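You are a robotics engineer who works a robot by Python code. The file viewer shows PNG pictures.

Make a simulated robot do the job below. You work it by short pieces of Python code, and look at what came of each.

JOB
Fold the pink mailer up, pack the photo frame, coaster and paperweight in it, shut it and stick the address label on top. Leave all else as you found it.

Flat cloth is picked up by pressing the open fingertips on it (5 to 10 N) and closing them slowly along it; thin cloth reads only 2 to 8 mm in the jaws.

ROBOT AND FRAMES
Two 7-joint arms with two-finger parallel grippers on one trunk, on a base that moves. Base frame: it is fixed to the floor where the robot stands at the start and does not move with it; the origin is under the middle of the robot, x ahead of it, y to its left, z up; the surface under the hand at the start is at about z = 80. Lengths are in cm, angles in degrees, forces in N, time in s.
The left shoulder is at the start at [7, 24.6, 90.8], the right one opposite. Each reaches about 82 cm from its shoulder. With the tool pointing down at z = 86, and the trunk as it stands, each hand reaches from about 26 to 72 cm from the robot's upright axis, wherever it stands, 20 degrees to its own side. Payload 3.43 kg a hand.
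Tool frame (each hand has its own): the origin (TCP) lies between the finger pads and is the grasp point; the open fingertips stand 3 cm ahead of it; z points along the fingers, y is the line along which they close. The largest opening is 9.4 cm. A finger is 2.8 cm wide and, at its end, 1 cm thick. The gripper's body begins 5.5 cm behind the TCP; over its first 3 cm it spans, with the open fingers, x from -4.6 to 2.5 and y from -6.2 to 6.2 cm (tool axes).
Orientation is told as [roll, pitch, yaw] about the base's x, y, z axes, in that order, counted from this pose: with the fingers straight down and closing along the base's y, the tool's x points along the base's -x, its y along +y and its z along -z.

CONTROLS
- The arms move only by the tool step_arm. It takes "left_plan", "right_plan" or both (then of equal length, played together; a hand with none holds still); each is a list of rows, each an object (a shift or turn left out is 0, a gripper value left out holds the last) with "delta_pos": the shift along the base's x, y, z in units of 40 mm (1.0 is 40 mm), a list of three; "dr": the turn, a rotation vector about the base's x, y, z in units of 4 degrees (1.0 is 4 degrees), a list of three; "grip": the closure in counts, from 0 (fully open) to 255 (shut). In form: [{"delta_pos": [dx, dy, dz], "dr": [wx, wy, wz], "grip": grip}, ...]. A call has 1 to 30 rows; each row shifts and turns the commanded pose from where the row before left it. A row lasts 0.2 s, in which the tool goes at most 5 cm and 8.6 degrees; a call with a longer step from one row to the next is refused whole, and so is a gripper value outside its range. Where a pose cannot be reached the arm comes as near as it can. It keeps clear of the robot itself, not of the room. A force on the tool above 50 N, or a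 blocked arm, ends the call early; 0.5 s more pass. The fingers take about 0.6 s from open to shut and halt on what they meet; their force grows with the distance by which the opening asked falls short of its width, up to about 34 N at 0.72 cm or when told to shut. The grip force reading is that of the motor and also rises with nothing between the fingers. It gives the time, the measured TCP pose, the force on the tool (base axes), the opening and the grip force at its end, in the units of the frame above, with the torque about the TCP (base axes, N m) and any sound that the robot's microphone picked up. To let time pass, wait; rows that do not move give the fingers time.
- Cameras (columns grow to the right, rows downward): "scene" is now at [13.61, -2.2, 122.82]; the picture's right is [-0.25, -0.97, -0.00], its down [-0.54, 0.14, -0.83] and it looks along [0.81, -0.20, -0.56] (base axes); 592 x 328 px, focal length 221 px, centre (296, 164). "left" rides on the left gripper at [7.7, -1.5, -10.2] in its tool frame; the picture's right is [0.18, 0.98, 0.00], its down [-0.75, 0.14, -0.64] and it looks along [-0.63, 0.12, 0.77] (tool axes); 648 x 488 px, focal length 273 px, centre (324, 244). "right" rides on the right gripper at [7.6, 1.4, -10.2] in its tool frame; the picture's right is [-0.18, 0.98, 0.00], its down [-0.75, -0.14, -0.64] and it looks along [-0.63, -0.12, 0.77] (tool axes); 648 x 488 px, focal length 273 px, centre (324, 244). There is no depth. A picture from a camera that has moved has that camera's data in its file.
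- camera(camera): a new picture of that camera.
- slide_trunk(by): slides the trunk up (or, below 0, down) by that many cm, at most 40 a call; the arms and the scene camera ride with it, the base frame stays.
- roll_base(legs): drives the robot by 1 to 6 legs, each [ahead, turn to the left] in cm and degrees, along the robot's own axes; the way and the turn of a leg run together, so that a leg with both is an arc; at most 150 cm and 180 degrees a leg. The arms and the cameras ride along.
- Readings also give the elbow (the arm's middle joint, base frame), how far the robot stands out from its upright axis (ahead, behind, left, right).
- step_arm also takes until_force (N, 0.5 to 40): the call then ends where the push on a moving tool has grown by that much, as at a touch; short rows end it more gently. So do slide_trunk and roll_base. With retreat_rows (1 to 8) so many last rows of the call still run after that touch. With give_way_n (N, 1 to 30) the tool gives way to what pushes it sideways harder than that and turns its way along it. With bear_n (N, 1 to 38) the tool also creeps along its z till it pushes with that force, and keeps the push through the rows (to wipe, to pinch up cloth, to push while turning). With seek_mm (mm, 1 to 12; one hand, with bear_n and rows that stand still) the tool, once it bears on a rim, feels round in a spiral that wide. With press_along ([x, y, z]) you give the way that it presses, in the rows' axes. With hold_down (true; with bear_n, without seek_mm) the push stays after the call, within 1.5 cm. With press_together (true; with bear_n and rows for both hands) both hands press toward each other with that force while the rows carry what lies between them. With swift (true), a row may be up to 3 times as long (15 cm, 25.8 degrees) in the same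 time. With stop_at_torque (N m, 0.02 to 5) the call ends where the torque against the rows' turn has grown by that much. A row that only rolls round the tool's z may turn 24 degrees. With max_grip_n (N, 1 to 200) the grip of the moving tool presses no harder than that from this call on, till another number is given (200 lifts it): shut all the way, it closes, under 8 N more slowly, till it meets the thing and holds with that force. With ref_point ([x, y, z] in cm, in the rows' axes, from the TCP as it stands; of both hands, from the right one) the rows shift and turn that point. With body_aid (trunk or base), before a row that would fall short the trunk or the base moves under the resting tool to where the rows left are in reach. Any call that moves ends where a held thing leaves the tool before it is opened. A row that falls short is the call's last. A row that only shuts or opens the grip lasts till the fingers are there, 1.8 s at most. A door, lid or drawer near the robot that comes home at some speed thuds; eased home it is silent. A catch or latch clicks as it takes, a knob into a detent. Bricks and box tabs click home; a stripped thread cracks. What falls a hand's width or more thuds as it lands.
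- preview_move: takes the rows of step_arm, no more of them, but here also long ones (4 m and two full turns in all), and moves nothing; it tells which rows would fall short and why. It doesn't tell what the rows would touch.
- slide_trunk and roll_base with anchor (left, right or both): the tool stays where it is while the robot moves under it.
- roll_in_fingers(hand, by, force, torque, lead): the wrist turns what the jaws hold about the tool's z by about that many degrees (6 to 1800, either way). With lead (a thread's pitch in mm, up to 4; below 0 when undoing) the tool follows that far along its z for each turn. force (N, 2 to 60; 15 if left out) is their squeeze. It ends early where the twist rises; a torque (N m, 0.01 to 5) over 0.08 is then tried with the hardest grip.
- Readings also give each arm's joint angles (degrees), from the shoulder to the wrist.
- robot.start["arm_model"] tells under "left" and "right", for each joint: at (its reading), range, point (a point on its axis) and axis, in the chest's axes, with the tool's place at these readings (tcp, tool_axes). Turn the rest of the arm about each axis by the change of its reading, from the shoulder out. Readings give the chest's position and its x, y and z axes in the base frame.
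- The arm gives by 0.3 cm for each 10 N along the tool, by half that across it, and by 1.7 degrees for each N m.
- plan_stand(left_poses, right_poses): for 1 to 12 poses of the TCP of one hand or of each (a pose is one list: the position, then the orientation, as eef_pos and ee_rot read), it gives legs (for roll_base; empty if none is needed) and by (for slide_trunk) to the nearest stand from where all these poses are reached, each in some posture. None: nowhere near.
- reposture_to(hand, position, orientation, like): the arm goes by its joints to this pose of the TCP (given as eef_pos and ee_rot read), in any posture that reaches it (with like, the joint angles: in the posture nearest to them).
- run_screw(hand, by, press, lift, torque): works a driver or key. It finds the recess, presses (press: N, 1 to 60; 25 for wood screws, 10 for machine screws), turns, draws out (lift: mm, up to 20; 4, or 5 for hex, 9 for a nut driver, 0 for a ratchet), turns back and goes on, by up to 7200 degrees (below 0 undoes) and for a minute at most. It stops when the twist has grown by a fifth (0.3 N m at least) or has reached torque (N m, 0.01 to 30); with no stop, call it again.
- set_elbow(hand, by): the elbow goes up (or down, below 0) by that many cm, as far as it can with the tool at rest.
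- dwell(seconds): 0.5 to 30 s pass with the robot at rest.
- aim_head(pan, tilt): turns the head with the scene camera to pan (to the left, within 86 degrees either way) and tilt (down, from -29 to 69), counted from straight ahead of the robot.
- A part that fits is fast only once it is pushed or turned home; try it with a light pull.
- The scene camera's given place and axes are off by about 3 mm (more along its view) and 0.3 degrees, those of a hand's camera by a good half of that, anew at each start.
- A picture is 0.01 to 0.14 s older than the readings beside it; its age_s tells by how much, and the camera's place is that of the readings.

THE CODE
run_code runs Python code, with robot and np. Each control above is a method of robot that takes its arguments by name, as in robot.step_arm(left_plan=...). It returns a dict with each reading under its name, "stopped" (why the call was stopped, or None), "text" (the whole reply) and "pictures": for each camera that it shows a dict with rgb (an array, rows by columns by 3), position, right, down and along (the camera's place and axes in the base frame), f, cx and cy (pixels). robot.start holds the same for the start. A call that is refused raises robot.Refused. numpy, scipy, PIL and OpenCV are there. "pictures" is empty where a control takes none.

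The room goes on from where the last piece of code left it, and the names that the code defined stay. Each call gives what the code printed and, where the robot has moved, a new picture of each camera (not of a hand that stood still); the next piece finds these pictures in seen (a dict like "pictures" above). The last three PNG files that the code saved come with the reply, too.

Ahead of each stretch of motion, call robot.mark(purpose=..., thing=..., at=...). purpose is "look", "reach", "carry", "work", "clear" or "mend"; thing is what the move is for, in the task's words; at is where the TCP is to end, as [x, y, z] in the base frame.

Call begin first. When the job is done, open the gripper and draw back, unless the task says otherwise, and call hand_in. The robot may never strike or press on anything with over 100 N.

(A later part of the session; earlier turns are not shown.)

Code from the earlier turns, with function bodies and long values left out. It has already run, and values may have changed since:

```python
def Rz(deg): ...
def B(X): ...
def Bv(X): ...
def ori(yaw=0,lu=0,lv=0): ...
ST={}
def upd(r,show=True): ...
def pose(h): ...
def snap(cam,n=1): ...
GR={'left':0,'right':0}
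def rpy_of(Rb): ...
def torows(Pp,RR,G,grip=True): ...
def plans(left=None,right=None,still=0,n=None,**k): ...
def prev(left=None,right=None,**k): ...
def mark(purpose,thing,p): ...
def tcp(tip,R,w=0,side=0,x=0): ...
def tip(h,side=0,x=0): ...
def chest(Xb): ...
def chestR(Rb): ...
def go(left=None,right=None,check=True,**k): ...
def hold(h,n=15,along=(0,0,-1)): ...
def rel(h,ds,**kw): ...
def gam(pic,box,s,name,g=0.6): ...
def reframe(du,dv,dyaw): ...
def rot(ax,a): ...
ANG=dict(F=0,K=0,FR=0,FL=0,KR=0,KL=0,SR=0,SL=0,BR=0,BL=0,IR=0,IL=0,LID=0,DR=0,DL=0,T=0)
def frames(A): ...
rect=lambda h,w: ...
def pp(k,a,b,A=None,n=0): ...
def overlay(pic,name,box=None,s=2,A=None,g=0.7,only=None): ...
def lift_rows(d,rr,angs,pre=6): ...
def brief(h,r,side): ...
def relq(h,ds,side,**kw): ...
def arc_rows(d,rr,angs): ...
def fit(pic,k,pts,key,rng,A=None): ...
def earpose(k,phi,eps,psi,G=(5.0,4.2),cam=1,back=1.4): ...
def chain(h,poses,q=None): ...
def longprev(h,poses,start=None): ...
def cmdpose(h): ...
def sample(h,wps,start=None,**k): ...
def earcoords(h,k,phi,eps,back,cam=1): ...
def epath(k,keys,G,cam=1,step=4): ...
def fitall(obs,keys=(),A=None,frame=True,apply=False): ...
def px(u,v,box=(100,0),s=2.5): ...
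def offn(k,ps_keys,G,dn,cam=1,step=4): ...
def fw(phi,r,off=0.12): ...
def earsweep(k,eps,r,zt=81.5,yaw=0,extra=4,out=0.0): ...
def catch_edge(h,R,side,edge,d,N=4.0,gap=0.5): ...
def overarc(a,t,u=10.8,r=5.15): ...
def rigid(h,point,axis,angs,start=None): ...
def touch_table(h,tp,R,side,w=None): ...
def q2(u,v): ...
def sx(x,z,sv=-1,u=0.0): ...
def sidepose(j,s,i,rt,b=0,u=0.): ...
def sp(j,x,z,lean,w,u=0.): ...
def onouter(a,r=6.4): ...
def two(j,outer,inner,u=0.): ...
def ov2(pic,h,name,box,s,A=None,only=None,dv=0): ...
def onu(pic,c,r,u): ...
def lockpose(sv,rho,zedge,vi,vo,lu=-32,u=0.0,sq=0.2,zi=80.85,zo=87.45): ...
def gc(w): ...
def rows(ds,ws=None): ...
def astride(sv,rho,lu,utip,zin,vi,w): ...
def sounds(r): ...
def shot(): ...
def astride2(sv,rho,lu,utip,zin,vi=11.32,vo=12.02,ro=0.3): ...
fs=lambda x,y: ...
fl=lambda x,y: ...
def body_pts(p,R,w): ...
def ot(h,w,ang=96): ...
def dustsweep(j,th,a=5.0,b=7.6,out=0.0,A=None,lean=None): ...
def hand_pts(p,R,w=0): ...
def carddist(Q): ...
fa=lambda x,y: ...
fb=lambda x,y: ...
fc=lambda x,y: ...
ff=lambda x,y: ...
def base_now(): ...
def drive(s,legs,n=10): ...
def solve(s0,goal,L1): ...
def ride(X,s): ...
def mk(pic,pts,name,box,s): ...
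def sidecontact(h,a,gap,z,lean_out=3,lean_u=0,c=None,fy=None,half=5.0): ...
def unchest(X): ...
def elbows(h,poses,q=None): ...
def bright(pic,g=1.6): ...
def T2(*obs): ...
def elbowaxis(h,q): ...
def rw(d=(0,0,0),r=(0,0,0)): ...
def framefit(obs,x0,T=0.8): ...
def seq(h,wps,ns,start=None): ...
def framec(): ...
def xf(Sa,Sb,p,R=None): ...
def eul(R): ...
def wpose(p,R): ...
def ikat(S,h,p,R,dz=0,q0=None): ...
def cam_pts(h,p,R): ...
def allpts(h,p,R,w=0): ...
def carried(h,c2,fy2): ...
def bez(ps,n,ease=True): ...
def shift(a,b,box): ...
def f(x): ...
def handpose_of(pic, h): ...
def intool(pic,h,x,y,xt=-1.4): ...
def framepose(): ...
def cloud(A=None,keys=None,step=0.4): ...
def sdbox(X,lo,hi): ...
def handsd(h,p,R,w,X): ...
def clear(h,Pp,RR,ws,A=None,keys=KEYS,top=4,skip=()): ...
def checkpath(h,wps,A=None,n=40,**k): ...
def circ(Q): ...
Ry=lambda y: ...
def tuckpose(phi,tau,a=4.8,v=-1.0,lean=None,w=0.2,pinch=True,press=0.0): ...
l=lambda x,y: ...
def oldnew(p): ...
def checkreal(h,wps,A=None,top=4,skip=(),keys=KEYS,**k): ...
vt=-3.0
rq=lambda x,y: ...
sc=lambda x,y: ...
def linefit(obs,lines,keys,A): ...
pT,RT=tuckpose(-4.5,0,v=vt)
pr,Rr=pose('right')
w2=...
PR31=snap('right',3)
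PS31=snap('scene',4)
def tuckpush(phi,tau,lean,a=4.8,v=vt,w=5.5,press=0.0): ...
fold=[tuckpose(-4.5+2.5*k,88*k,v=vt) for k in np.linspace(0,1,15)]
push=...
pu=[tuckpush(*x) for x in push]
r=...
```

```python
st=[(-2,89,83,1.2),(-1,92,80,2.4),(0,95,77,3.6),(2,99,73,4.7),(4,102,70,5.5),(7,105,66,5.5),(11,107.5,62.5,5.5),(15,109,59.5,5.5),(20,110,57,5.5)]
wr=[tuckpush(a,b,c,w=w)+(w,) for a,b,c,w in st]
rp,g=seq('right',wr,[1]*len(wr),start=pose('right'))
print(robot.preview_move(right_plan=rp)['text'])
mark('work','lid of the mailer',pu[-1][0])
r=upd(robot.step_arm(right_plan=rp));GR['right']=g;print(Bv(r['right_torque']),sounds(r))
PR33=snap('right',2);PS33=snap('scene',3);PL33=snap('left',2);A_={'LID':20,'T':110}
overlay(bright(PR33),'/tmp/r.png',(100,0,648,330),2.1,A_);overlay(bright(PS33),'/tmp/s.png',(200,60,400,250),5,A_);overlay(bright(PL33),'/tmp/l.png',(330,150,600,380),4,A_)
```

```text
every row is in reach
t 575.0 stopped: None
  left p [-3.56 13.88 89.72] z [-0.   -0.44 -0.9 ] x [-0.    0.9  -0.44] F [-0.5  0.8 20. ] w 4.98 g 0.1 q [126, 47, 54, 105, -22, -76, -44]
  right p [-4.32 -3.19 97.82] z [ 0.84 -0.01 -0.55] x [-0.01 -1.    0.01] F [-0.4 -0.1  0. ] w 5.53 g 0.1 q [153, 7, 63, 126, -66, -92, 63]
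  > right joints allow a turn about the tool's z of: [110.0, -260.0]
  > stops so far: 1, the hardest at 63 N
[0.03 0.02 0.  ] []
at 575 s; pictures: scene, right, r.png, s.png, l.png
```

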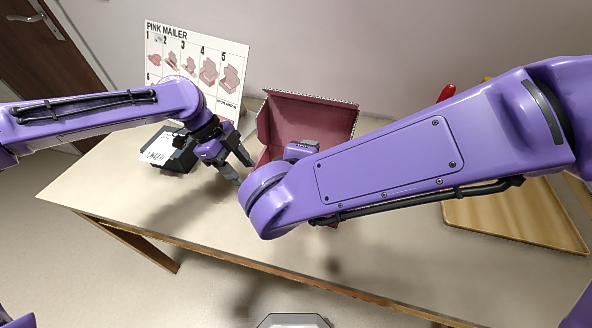

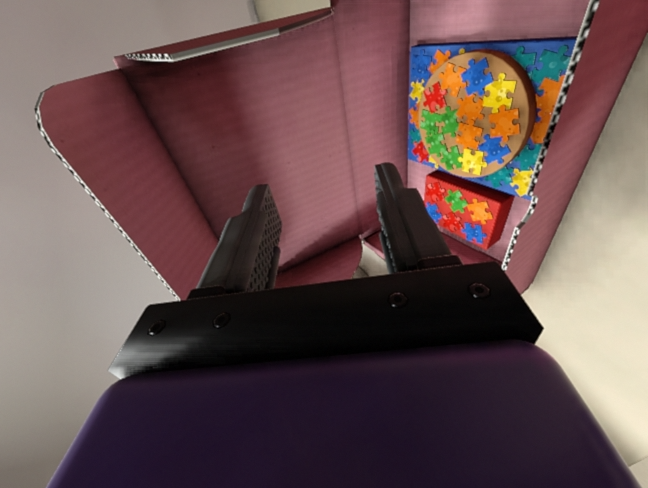

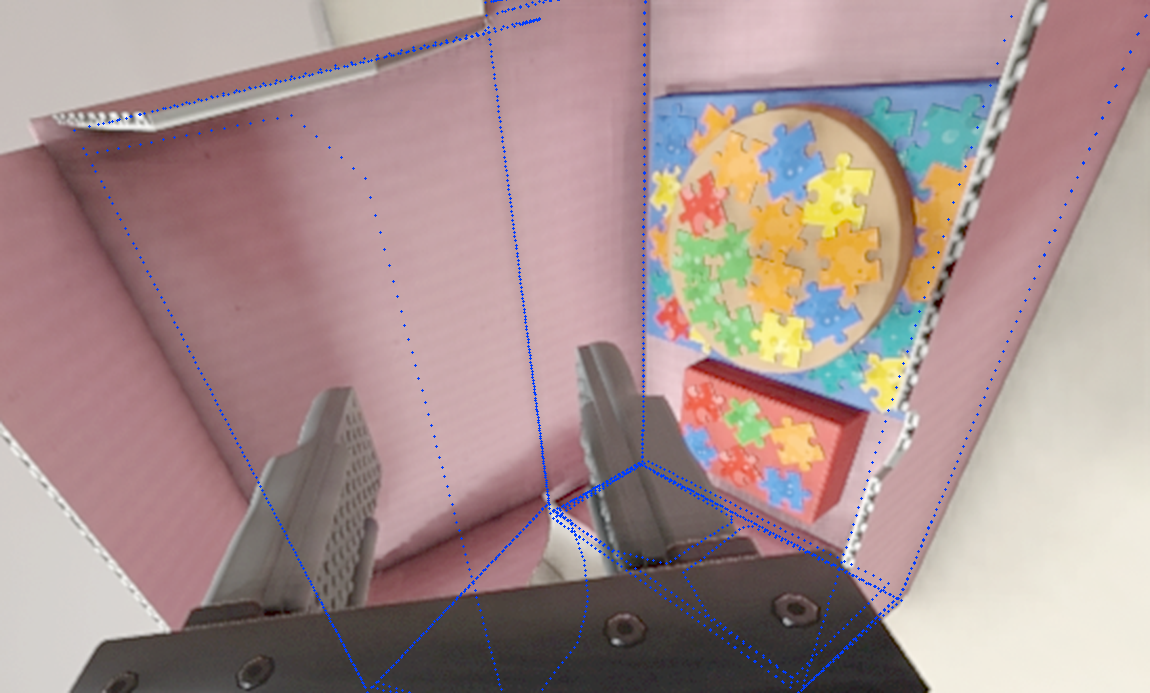

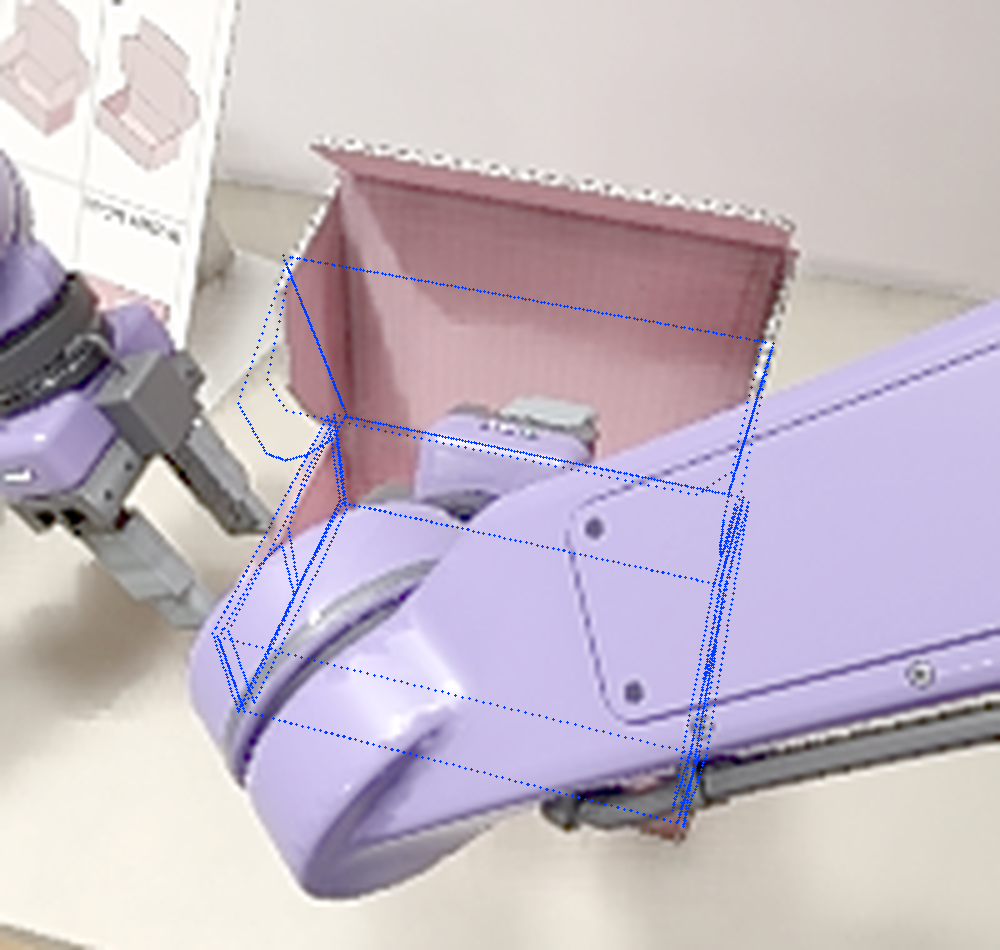

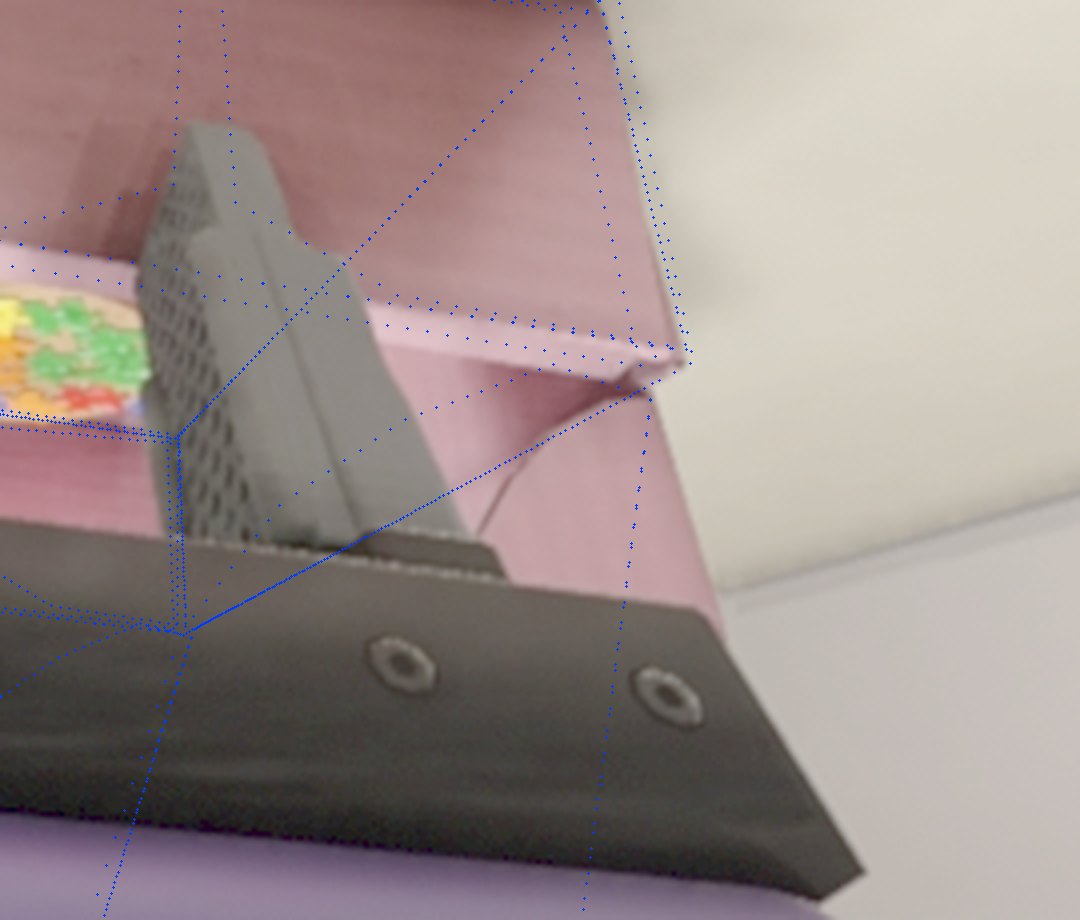

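```python
obs=[(PR33,'LID',14.85,-10.75,115,58),(PR33,'LID',0,-10.75,332,14),(PR33,'DR',6.3,12.2,174,62),(PR33,'DR',6.3,7.3,279,33),(PR33,'LID',0,10.75,361,237)]
lines=[(PR33,'T',(6.7,-9),(6.7,9),46,137),(PR33,'T',(6.7,-9),(6.7,9),176,295),(PR33,'T',(0,-9),(0,9),215,232),(PR33,'F',(7.25,-9),(7.25,9),596,0),(PR33,'F',(7.25,-9),(7.25,9),504,268),(PR33,'F',(0,-9),(0,9),646,36),(PR33,'F',(0,-9),(0,9),528,290)]
x=linefit(obs,lines,('LID','T','DR','F'),{'LID':0,'T':45})
A1={'LID':float(x[3]),'T':float(x[4]),'DR':float(x[5])}
overlay(bright(PR33),'/tmp/r.png',(0,0,648,330),1.8,A1);overlay(bright(PS33),'/tmp/s.png',(200,60,400,250),5,A1);overlay(bright(PL33),'/tmp/l.png',(330,150,600,380),4,A1)
```

```text
[-0.31 -0.19 -0.62] {'LID': -1.8, 'T': 56.7, 'DR': 94.2, 'F': 88.9} [ 1.   2.9  3.5 -4.1  2.4 -2.5 -2.5  2.   1.2  1.4  0.2 -0.4 -2.9 -0.2  0.3 -2.2  0.3]
at 575 s; pictures: r.png, s.png, l.png
```

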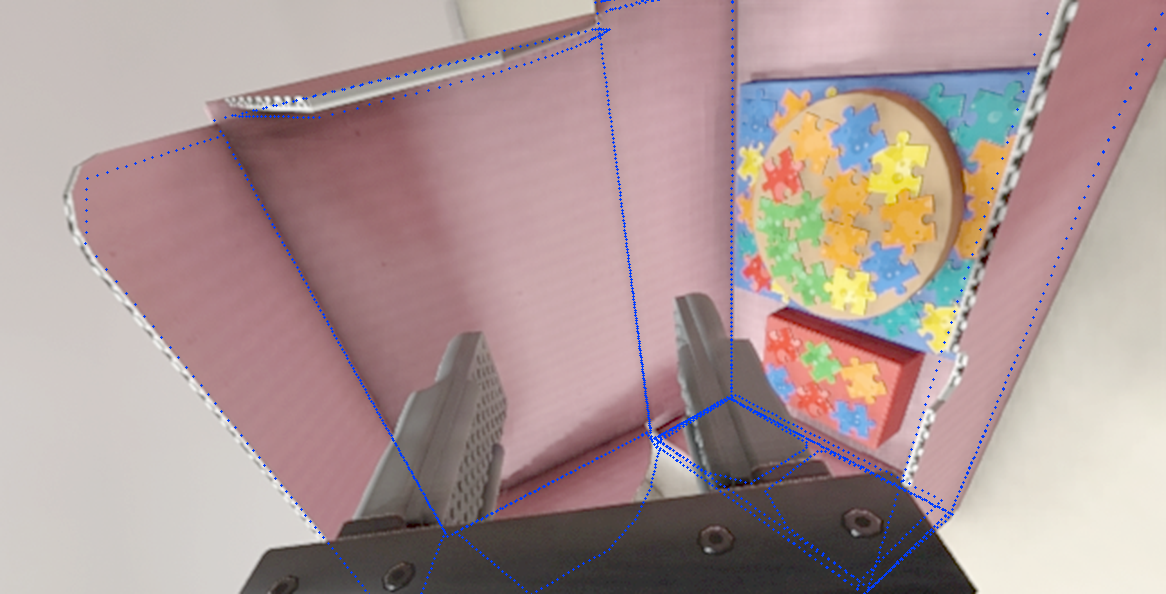

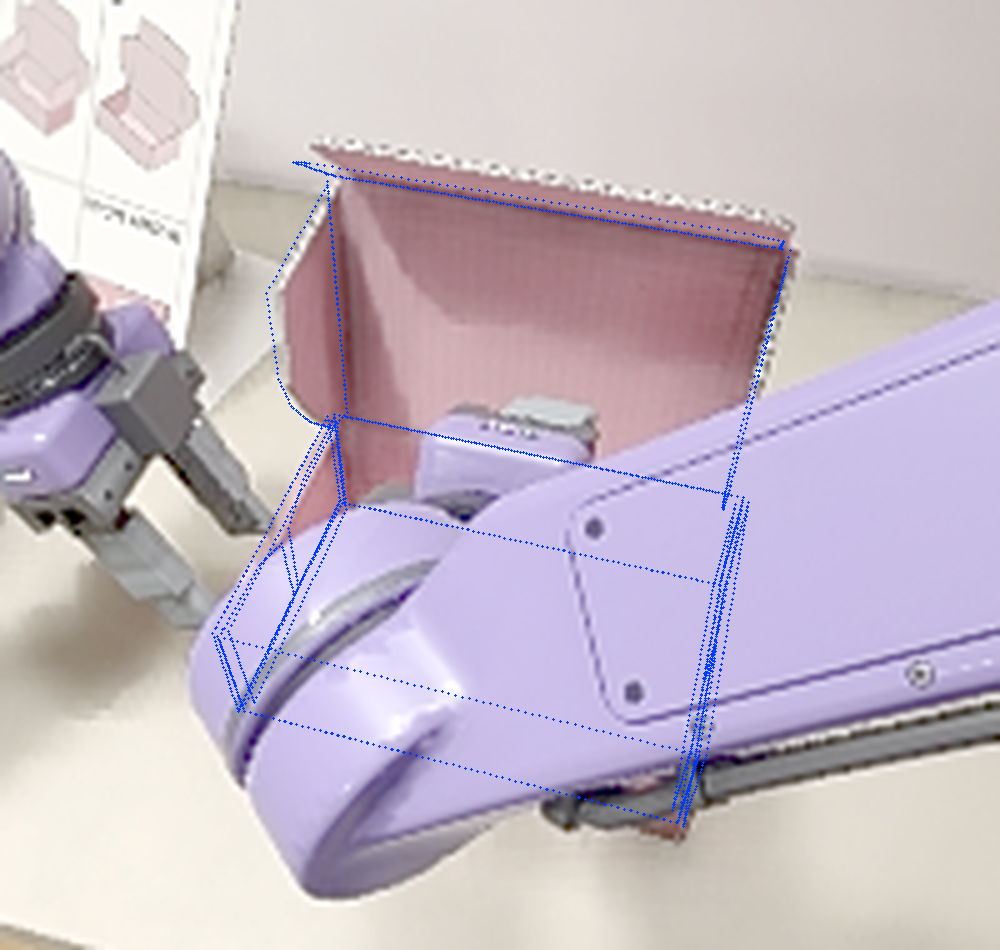

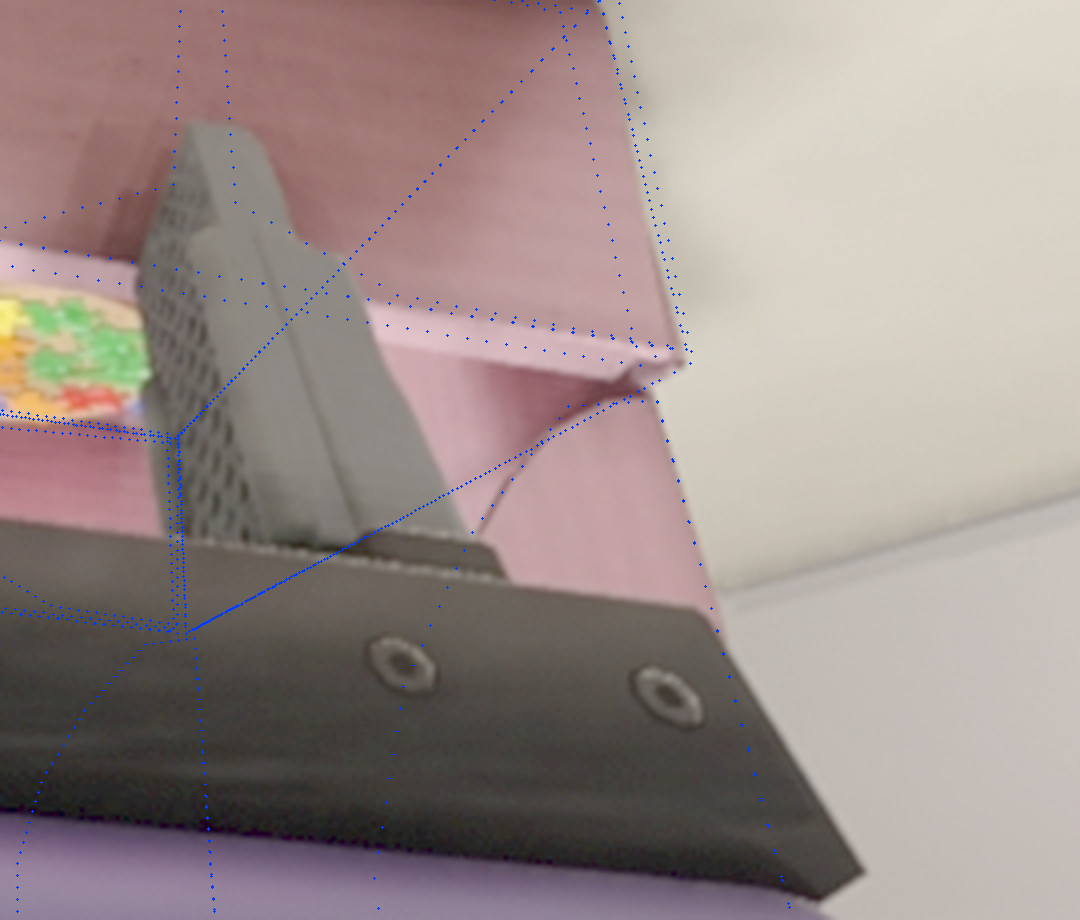

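```python
reframe(-0.15,-0.08,-0.3);ANG.update(LID=-2.3,T=54,DR=91,DL=85);Snow=base_now()
def npose(phi,tau,lam,a=4.8,w=5.0,out=0.0,v=vt):
    """near fingertip on the tuck's outer face (its rounded outer corner while the tuck still rises)"""
    o,e1,e2,n=frames({**ANG,'LID':phi,'T':tau})['T'];ab=phi+tau-(90-ANG['K'])
    R=ori(90,lu=-lam);ex=90+lam-ab
    if ex<=0: return o+a*e1+v*e2-(0.11+out)*n-R@np.array([0,w/2,3.0]),R
    aa=a+0.5+0.5*np.radians(ex);c=o+aa*e1+v*e2-(0.11+0.5+out)*n
    return c-R@np.array([0,w/2+0.5,2.5]),R
def vpose(phi,tau,beta,w=5.0,v=vt,show=False):
    Fr=frames({**ANG,'LID':phi,'T':tau});o,e1,e2,n=Fr['T'];_,l1,_,ln=Fr['LID']
    lam=phi-(90-ANG['K'])-beta;R=ori(90,lu=-lam);d=-R[:,1]
    # o+a*e1-0.11*n + w*d = o-b*l1-0.11*ln
    a,b=np.linalg.lstsq(np.array([e1,l1]).T,0.11*n-0.11*ln-w*d,rcond=None)[0]
    if show: print('phi',phi,'tau',tau,'lam',round(lam,1),'a',a.round(2),'b',b.round(2),'edge',(o+6.7*e1).round(2)[[0,2]],end=' ')
    return o+a*e1+v*e2-0.11*n-R@np.array([0,w/2,3.0]),R
pr,Rr=pose('right')
pa,Ra_=npose(-2.3,54,0,out=0.9)
w0=[(np.array([-4.5,-3,104.5]),ori(90,lu=-42),5.3),(np.array([0.5,-3,111.5]),ori(90,lu=-14),5.0),(pa+[-0.8,0,1.0],ori(90,lu=-3),5.0),(pa,Ra_,5.0)]
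checkreal('right',w0,v=3.2,w=7.5,smooth=0.3)
s1=[npose(-2,t,l,a=a) for t,l,a in[(54,0,4.8),(63,0,4.8),(72,-1,4.8),(81,-2,4.8),(90,-3,4.8),(98,-4,4.85),(105,-5,5.0)]]+[vpose(0,111,4)]
for (p,R),t in zip(s1,(54,63,72,81,90,98,105,111)): print(p.round(2),end=' ');clear('right',[p],[R],[5.0],{'LID':-2 if t<111 else 0,'T':t},top=3)
S2=[(5,111,7),(11,111,10),(18,111,13),(25,111,16),(32,111,19),(39,111,22),(46,111,25),(52,111,28),(58,111,30),(63,110,32),(67,108,34),(71,106,35)]
s2=[]
for a in S2:
    p,R=vpose(*a,show=True);s2.append((p,R));clear('right',[p],[R],[5.0],{'LID':a[0],'T':a[1]},top=2,skip=(('f+','T'),('f-','LID')))
longprev('right',[w[:2] for w in w0]+s1+s2)
```

```text
9 rows right [(('f+', 'T'), (0.26, 37)), (('f-', 'T'), (1.34, 20)), (('f-', 'LID'), (4.76, 39)), (('f+', 'LID'), (5.05, 39))]
[  8.18  -3.   108.81] right [(('f+', 'T'), (-0.11, 0)), (('f-', 'T'), (3.69, 0)), (('f-', 'LID'), (3.86, 0))]
[  7.65  -3.   108.11] right [(('f+', 'T'), (-0.1, 0)), (('f-', 'T'), (2.95, 0)), (('f-', 'LID'), (3.01, 0))]
[  7.29  -3.   107.29] right [(('f+', 'T'), (-0.08, 0)), (('f-', 'LID'), (2.06, 0)), (('f-', 'T'), (2.06, 0))]
[  7.06  -3.   106.42] right [(('f+', 'T'), (-0.05, 0)), (('f-', 'LID'), (1.11, 0)), (('f-', 'T'), (1.11, 0))]
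[  6.96  -3.   105.54] right [(('f+', 'T'), (-0.01, 0)), (('f-', 'LID'), (0.21, 0)), (('f-', 'T'), (0.21, 0))]
[  6.94  -3.   104.81] right [(('f+', 'T'), (0.01, 0)), (('f-', 'LID'), (0.07, 0)), (('f-', 'T'), (0.07, 0))]
[  6.9   -3.   104.14] right [(('f-', 'LID'), (0.03, 0)), (('f-', 'T'), (0.04, 0)), (('f+', 'T'), (0.05, 0))]
[  6.44  -3.   103.37] right [(('f-', 'LID'), (0.0, 0)), (('f+', 'T'), (0.0, 0)), (('f-', 'T'), (0.15, 0))]
phi 5 tau 111 lam -4.5 a 5.16 b 2.35 edge [ 1.13 99.54] right [(('f-', 'T'), (0.29, 0)), (('f+', 'LID'), (4.32, 0))]
phi 11 tau 111 lam -1.5 a 5.11 b 2.6 edge [-0.11 98.76] right [(('f-', 'T'), (0.45, 0)), (('f+', 'LID'), (4.13, 0))]
phi 18 tau 111 lam 2.5 a 5.06 b 2.83 edge [-1.44 97.7 ] right [(('f-', 'T'), (0.47, 0)), (('f+', 'LID'), (3.92, 0))]
phi 25 tau 111 lam 6.5 a 4.99 b 3.06 edge [-2.62 96.48] right [(('f-', 'T'), (0.62, 0)), (('f+', 'LID'), (3.71, 0))]
phi 32 tau 111 lam 10.5 a 4.9 b 3.28 edge [-3.66 95.13] right [(('f-', 'T'), (0.83, 0)), (('f+', 'LID'), (3.49, 0))]
phi 39 tau 111 lam 14.5 a 4.81 b 3.49 edge [-4.51 93.66] right [(('f-', 'T'), (1.07, 0)), (('f+', 'LID'), (3.25, 0))]
phi 46 tau 111 lam 18.5 a 4.69 b 3.69 edge [-5.19 92.1 ] right [(('f-', 'T'), (1.32, 0)), (('f+', 'LID'), (3.0, 0))]
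phi 52 tau 111 lam 21.5 a 4.57 b 3.88 edge [-5.61 90.7 ] right [(('f-', 'T'), (1.58, 0)), (('f+', 'LID'), (2.74, 0))]
phi 58 tau 111 lam 25.5 a 4.48 b 4.0 edge [-5.88 89.27] right [(('f-', 'T'), (1.76, 0)), (('f+', 'LID'), (2.56, 0))]
phi 63 tau 110 lam 28.5 a 4.36 b 4.04 edge [-6.11 88.08] right [(('f-', 'T'), (1.89, 0)), (('f+', 'LID'), (2.43, 0))]
phi 67 tau 108 lam 30.5 a 4.21 b 3.99 edge [-6.36 87.12] right [(('f+', 'F'), (1.83, 0)), (('f-', 'T'), (1.98, 0))]
phi 71 tau 106 lam 33.5 a 4.11 b 3.9 edge [-6.54 86.15] right [(('f+', 'F'), (0.91, 0)), (('f-', 'T'), (1.98, 0))]
every row is in reach
at 575 s; pictures: scene
```

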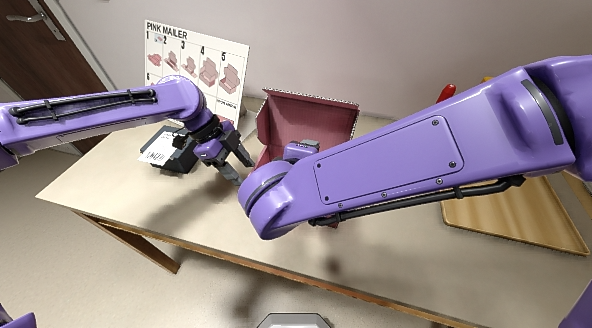

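```python
pa,Ra_=npose(-2.3,54,0,out=0.9,w=6.0)
w0=[(np.array([-4.5,-3,104.5]),ori(90,lu=-42),5.6),(np.array([1.0,-3,112.0]),ori(90,lu=-14),6.0),(pa+[-0.4,0,1.6],ori(90,lu=-2),6.0),(pa,Ra_,6.0)]
checkreal('right',w0,v=3.2,w=7.5,smooth=0.3)
mark('mend','tuck flap of the mailer',s1[-1][0])
r=go(right=w0,v=3.2,w=7.5,smooth=0.3,show=False)
PR34=snap('right',2);overlay(bright(PR34),'/tmp/a.png',(100,0,560,330),2.2)
s1=[npose(-2,t,l,a=a,w=w)+(w,) for t,l,a,w in[(54,0,4.8,6),(63,0,4.8,6),(72,-1,4.8,6),(81,-2,4.8,6),(90,-3,4.8,6),(98,-4,4.85,6),(105,-5,5.0,5.5)]]+[vpose(0,111,4)+(5.0,)]
rp,g=seq('right',s1,[1]*len(s1))
r=upd(robot.step_arm(right_plan=rp,until_force=8));GR['right']=g
PR35=snap('right',2);PS35=snap('scene',3);A_={'LID':0,'T':111}
overlay(bright(PR35),'/tmp/r.png',(100,0,560,330),2.4,A_);overlay(bright(PS35),'/tmp/s.png',(200,40,420,250),4.5,A_)
```

```text
9 rows right [(('f+', 'T'), (0.58, 37)), (('f-', 'T'), (1.22, 18)), (('f+', 'LID'), (5.05, 39)), (('f-', 'LID'), (5.28, 39))]
t 580.9 stopped: None
  left p [-3.48 13.95 89.71] z [ 0.   -0.44 -0.9 ] x [-0.01  0.9  -0.44] F [ 0.4  2.3 19.3] w 4.98 g 0.0 q [126, 47, 54, 105, -22, -76, -44]
  right p [  6.37  -3.12 103.57] z [-0.11 -0.   -0.99] x [-0. -1.  0.] F [-0.1 -0.2  3.1] w 4.97 g 0.6 q [128, 15, 68, 70, -7, -119, 16]
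  > right joints allow a turn about the tool's z of: [190.0, -230.0]
  > stops so far: 1, the hardest at 63 N
at 581 s; pictures: scene, right, a.png, r.png, s.png
```

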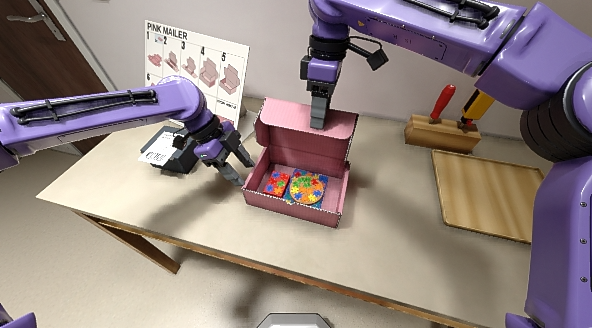

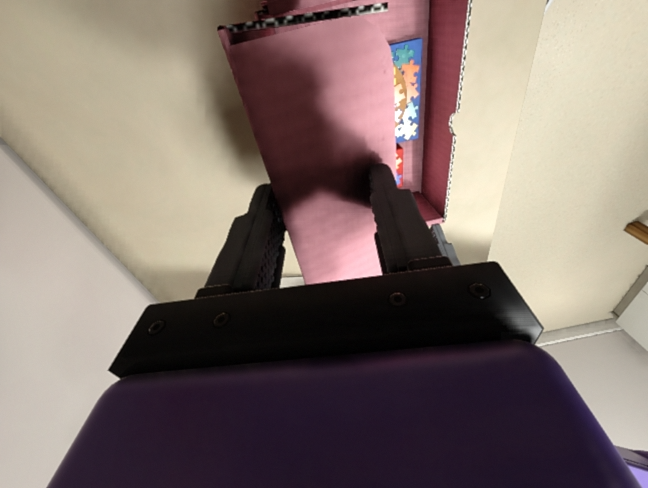

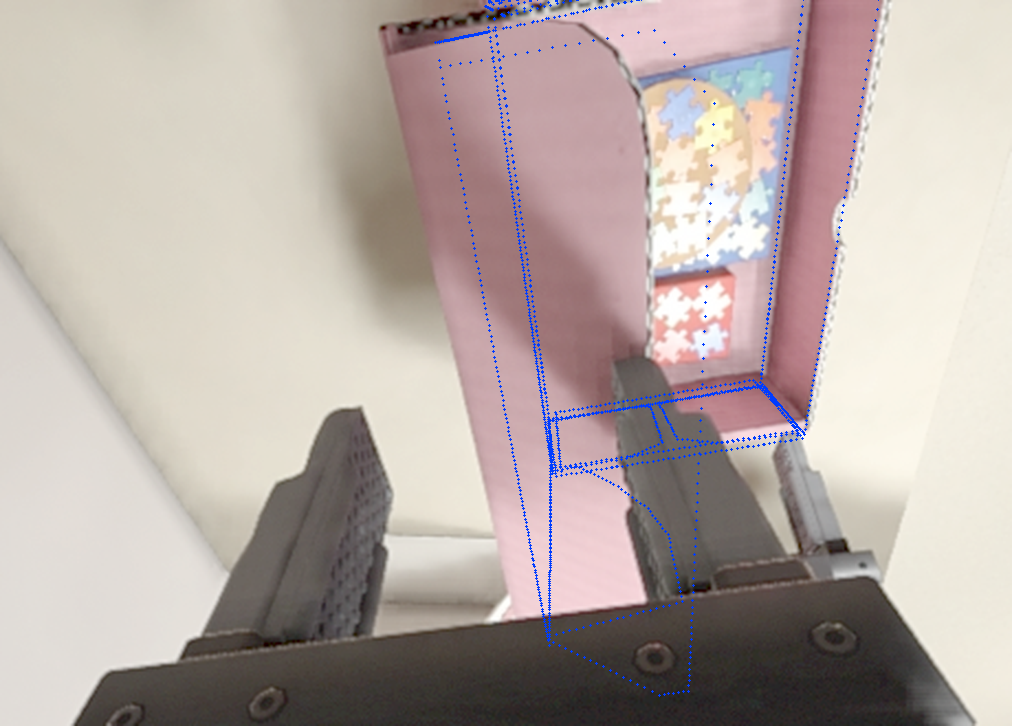

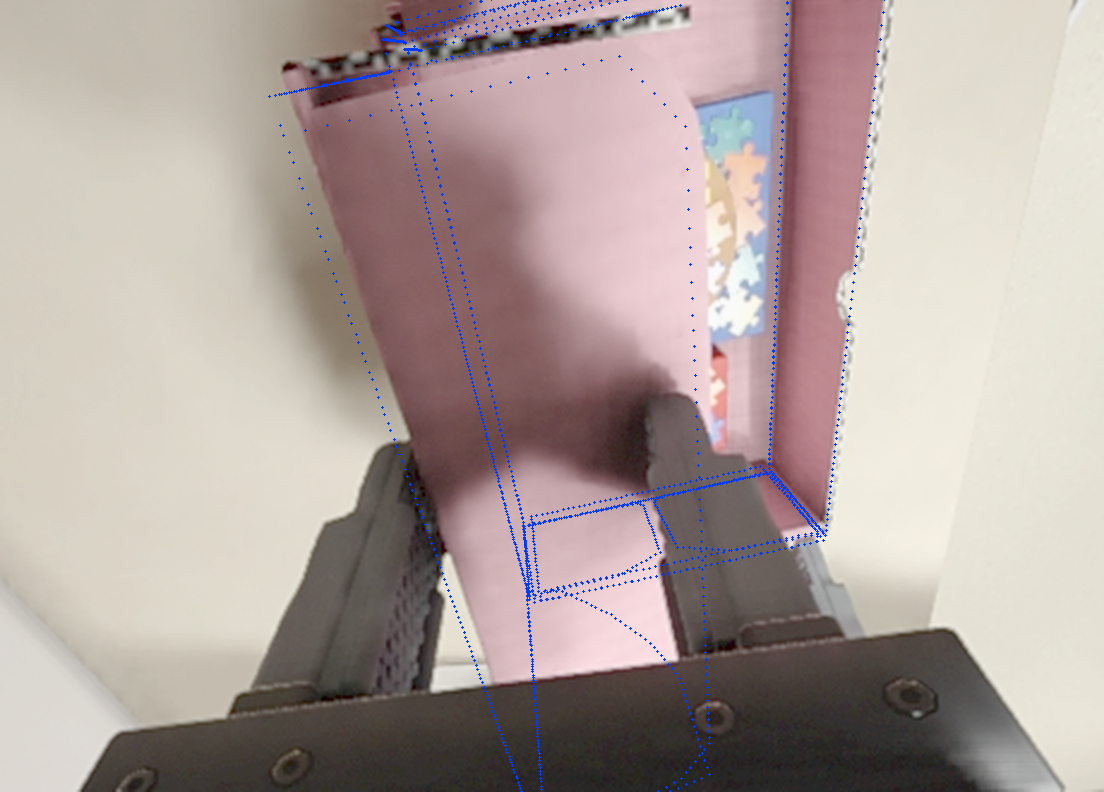

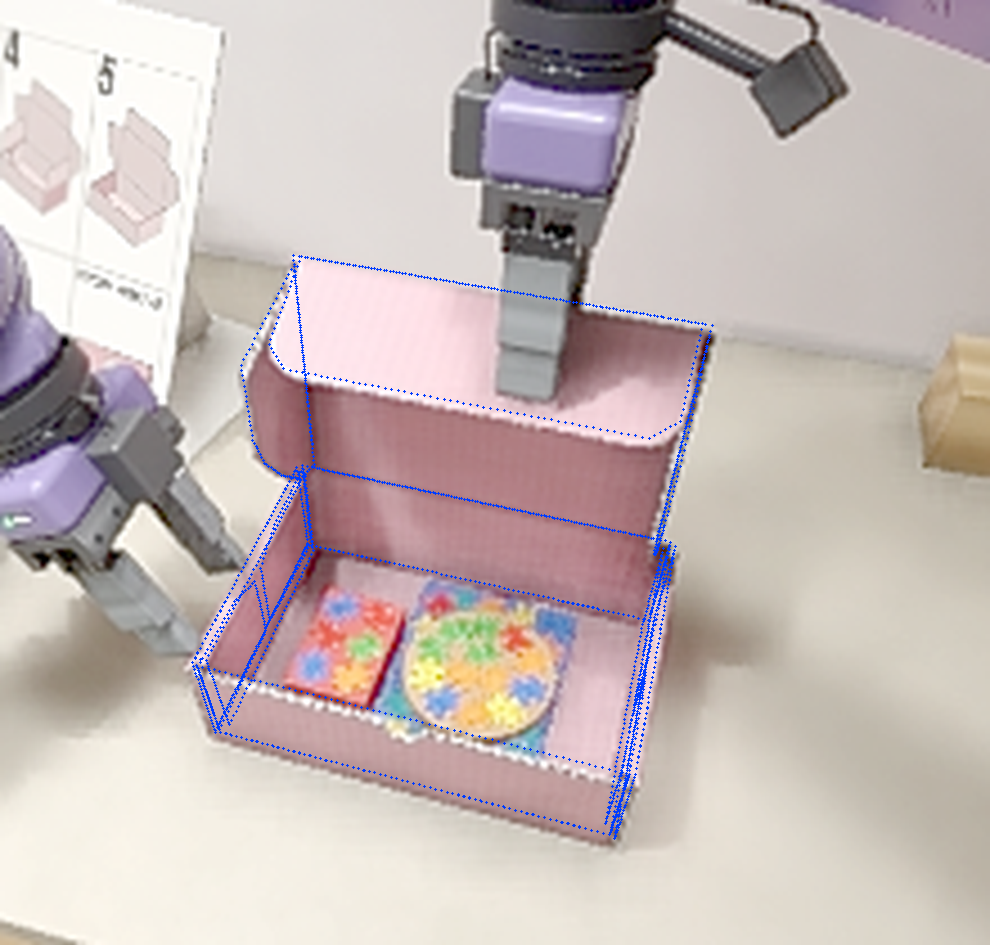

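```python
mark('work','lid of the mailer',s2[-1][0])
rp,g=seq('right',[x+(5.0,) for x in s2[:4]],[1]*4)
rp=[{k:v for k,v in x.items() if k!='grip'} for x in rp]
r=upd(robot.step_arm(right_plan=rp,until_force=7));print(sounds(r))
PR36=snap('right',2);PS36=snap('scene',3);PL36=snap('left',2);A_={'LID':25,'T':111,'DL':87}
overlay(bright(PR36),'/tmp/r.png',(100,0,560,330),2.4,A_,only=['LID','T','F','BR']);overlay(bright(PS36),'/tmp/s.png',(200,60,400,250),5,A_,only=[]);overlay(bright(PL36),'/tmp/l.png',(330,150,600,380),4,A_,only=['DL'])
```

```text
t 583.8 stopped: None
  left p [-3.49 13.95 89.71] z [ 0.   -0.44 -0.9 ] x [-0.01  0.9  -0.44] F [-0.   2.9 19.8] w 4.98 g 0.0 q [126, 47, 54, 105, -22, -76, -44]
  right p [  0.8   -2.91 101.18] z [ 0.11 -0.   -0.99] x [-0. -1.  0.] F [-0.2 -1.1  4.3] w 5.04 g 2.7 q [135, 20, 68, 94, -24, -102, 22]
  > right joints allow a turn about the tool's z of: [200.0, -240.0]
  > stops so far: 1, the hardest at 63 N
[]
at 584 s; pictures: scene, right, r.png, s.png, l.png
```

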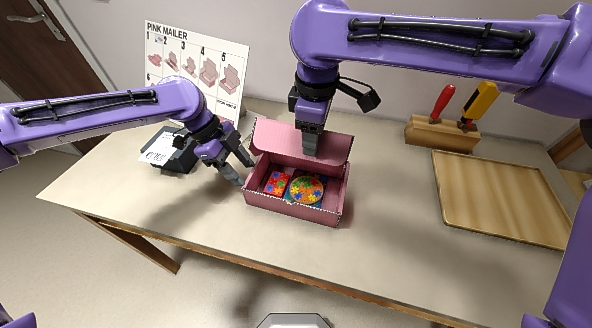

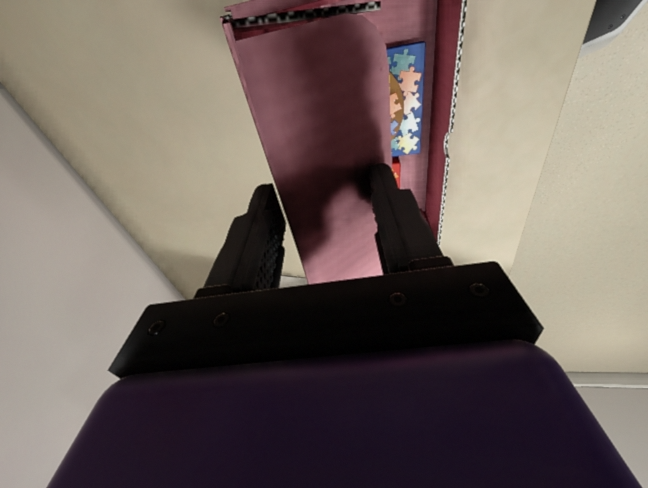

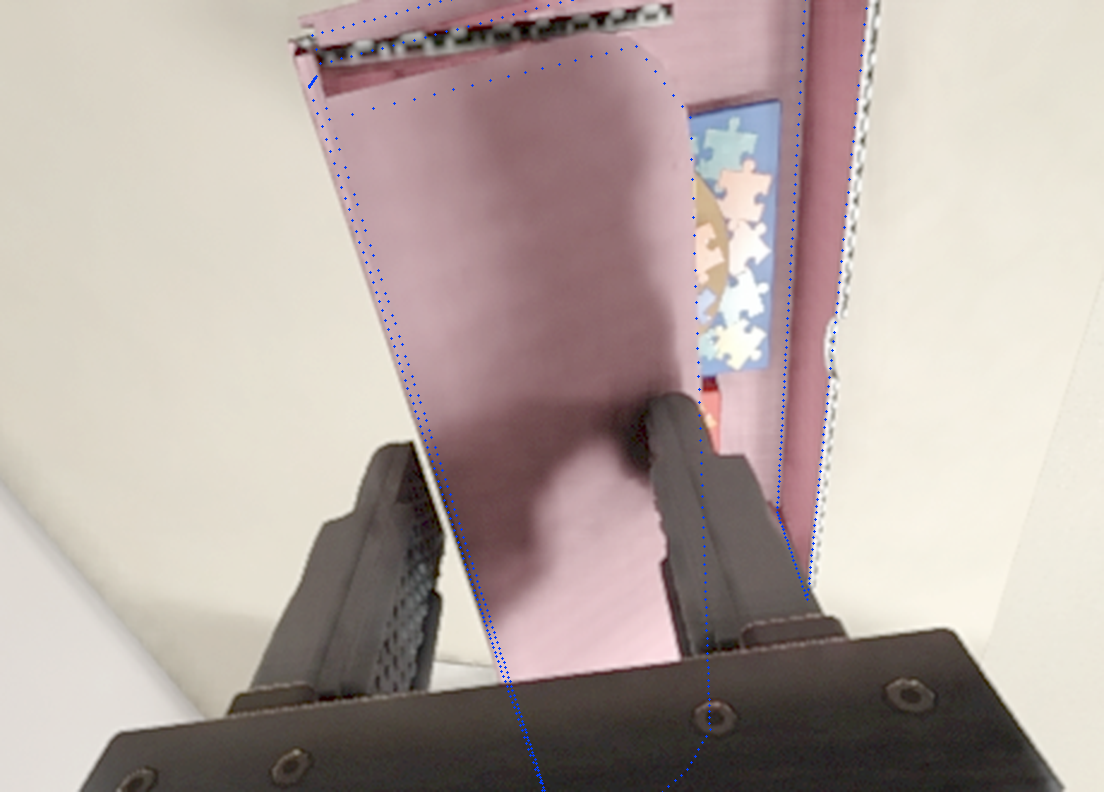

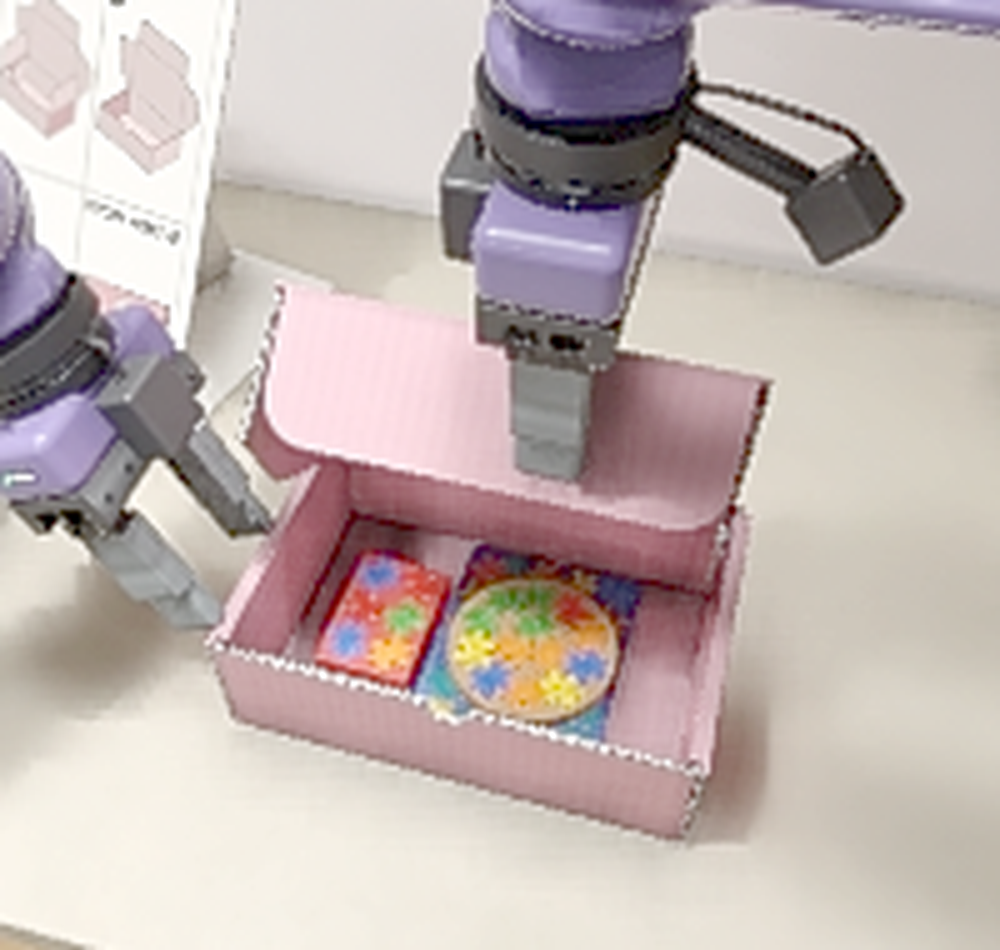

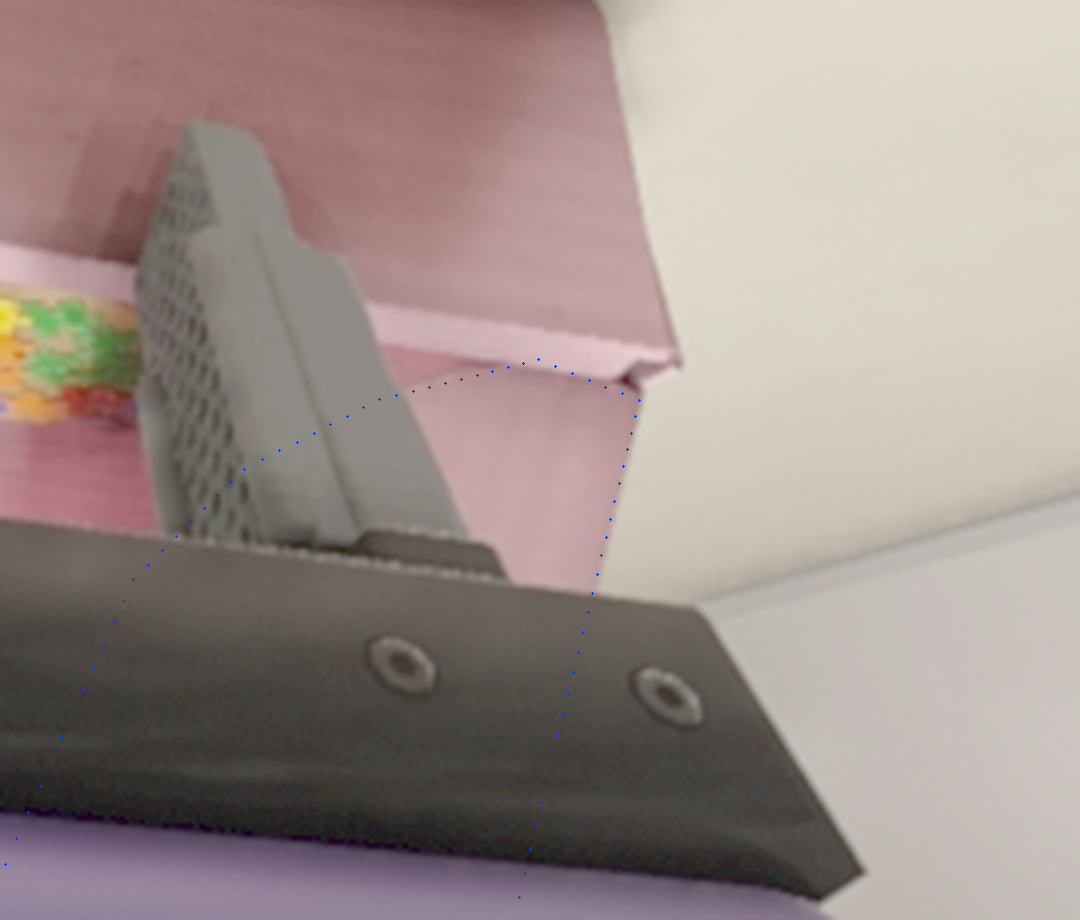

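```python
rp,g=seq('right',[x+(5.0,) for x in s2[4:10]],[1]*6)
rp=[{k:v for k,v in x.items() if k!='grip'} for x in rp]
r=upd(robot.step_arm(right_plan=rp,until_force=7));print(sounds(r),s2[9][0])
PR37=snap('right',2);PS37=snap('scene',3);PL37=snap('left',2);A_={'LID':63,'T':110,'DL':88}
overlay(bright(PR37),'/tmp/r.png',(100,0,560,330),2.4,A_,only=['LID','T','F','BR']);overlay(bright(PS37),'/tmp/s.png',(200,100,400,250),5,A_,only=[]);overlay(bright(PL37),'/tmp/l.png',(200,150,600,330),3,A_,only=['DL'])
```

```text
t 588.0 stopped: None
  left p [-3.49 13.95 89.71] z [ 0.   -0.44 -0.9 ] x [-0.01  0.9  -0.44] F [ 0.3  2.3 19.6] w 4.98 g 0.1 q [127, 47, 54, 105, -22, -76, -44]
  right p [-5.26 -3.22 94.23] z [ 0.48  0.01 -0.88] x [ 0.01 -1.   -0.01] F [-0.9  1.8  2.4] w 5.04 g 2.7 q [142, 17, 65, 120, -52, -85, 44]
  > right joints allow a turn about the tool's z of: [150.0, -260.0]
  > stops so far: 1, the hardest at 63 N
[] [-5.07 -3.   94.24]
at 588 s; pictures: scene, right, r.png, s.png, l.png
```

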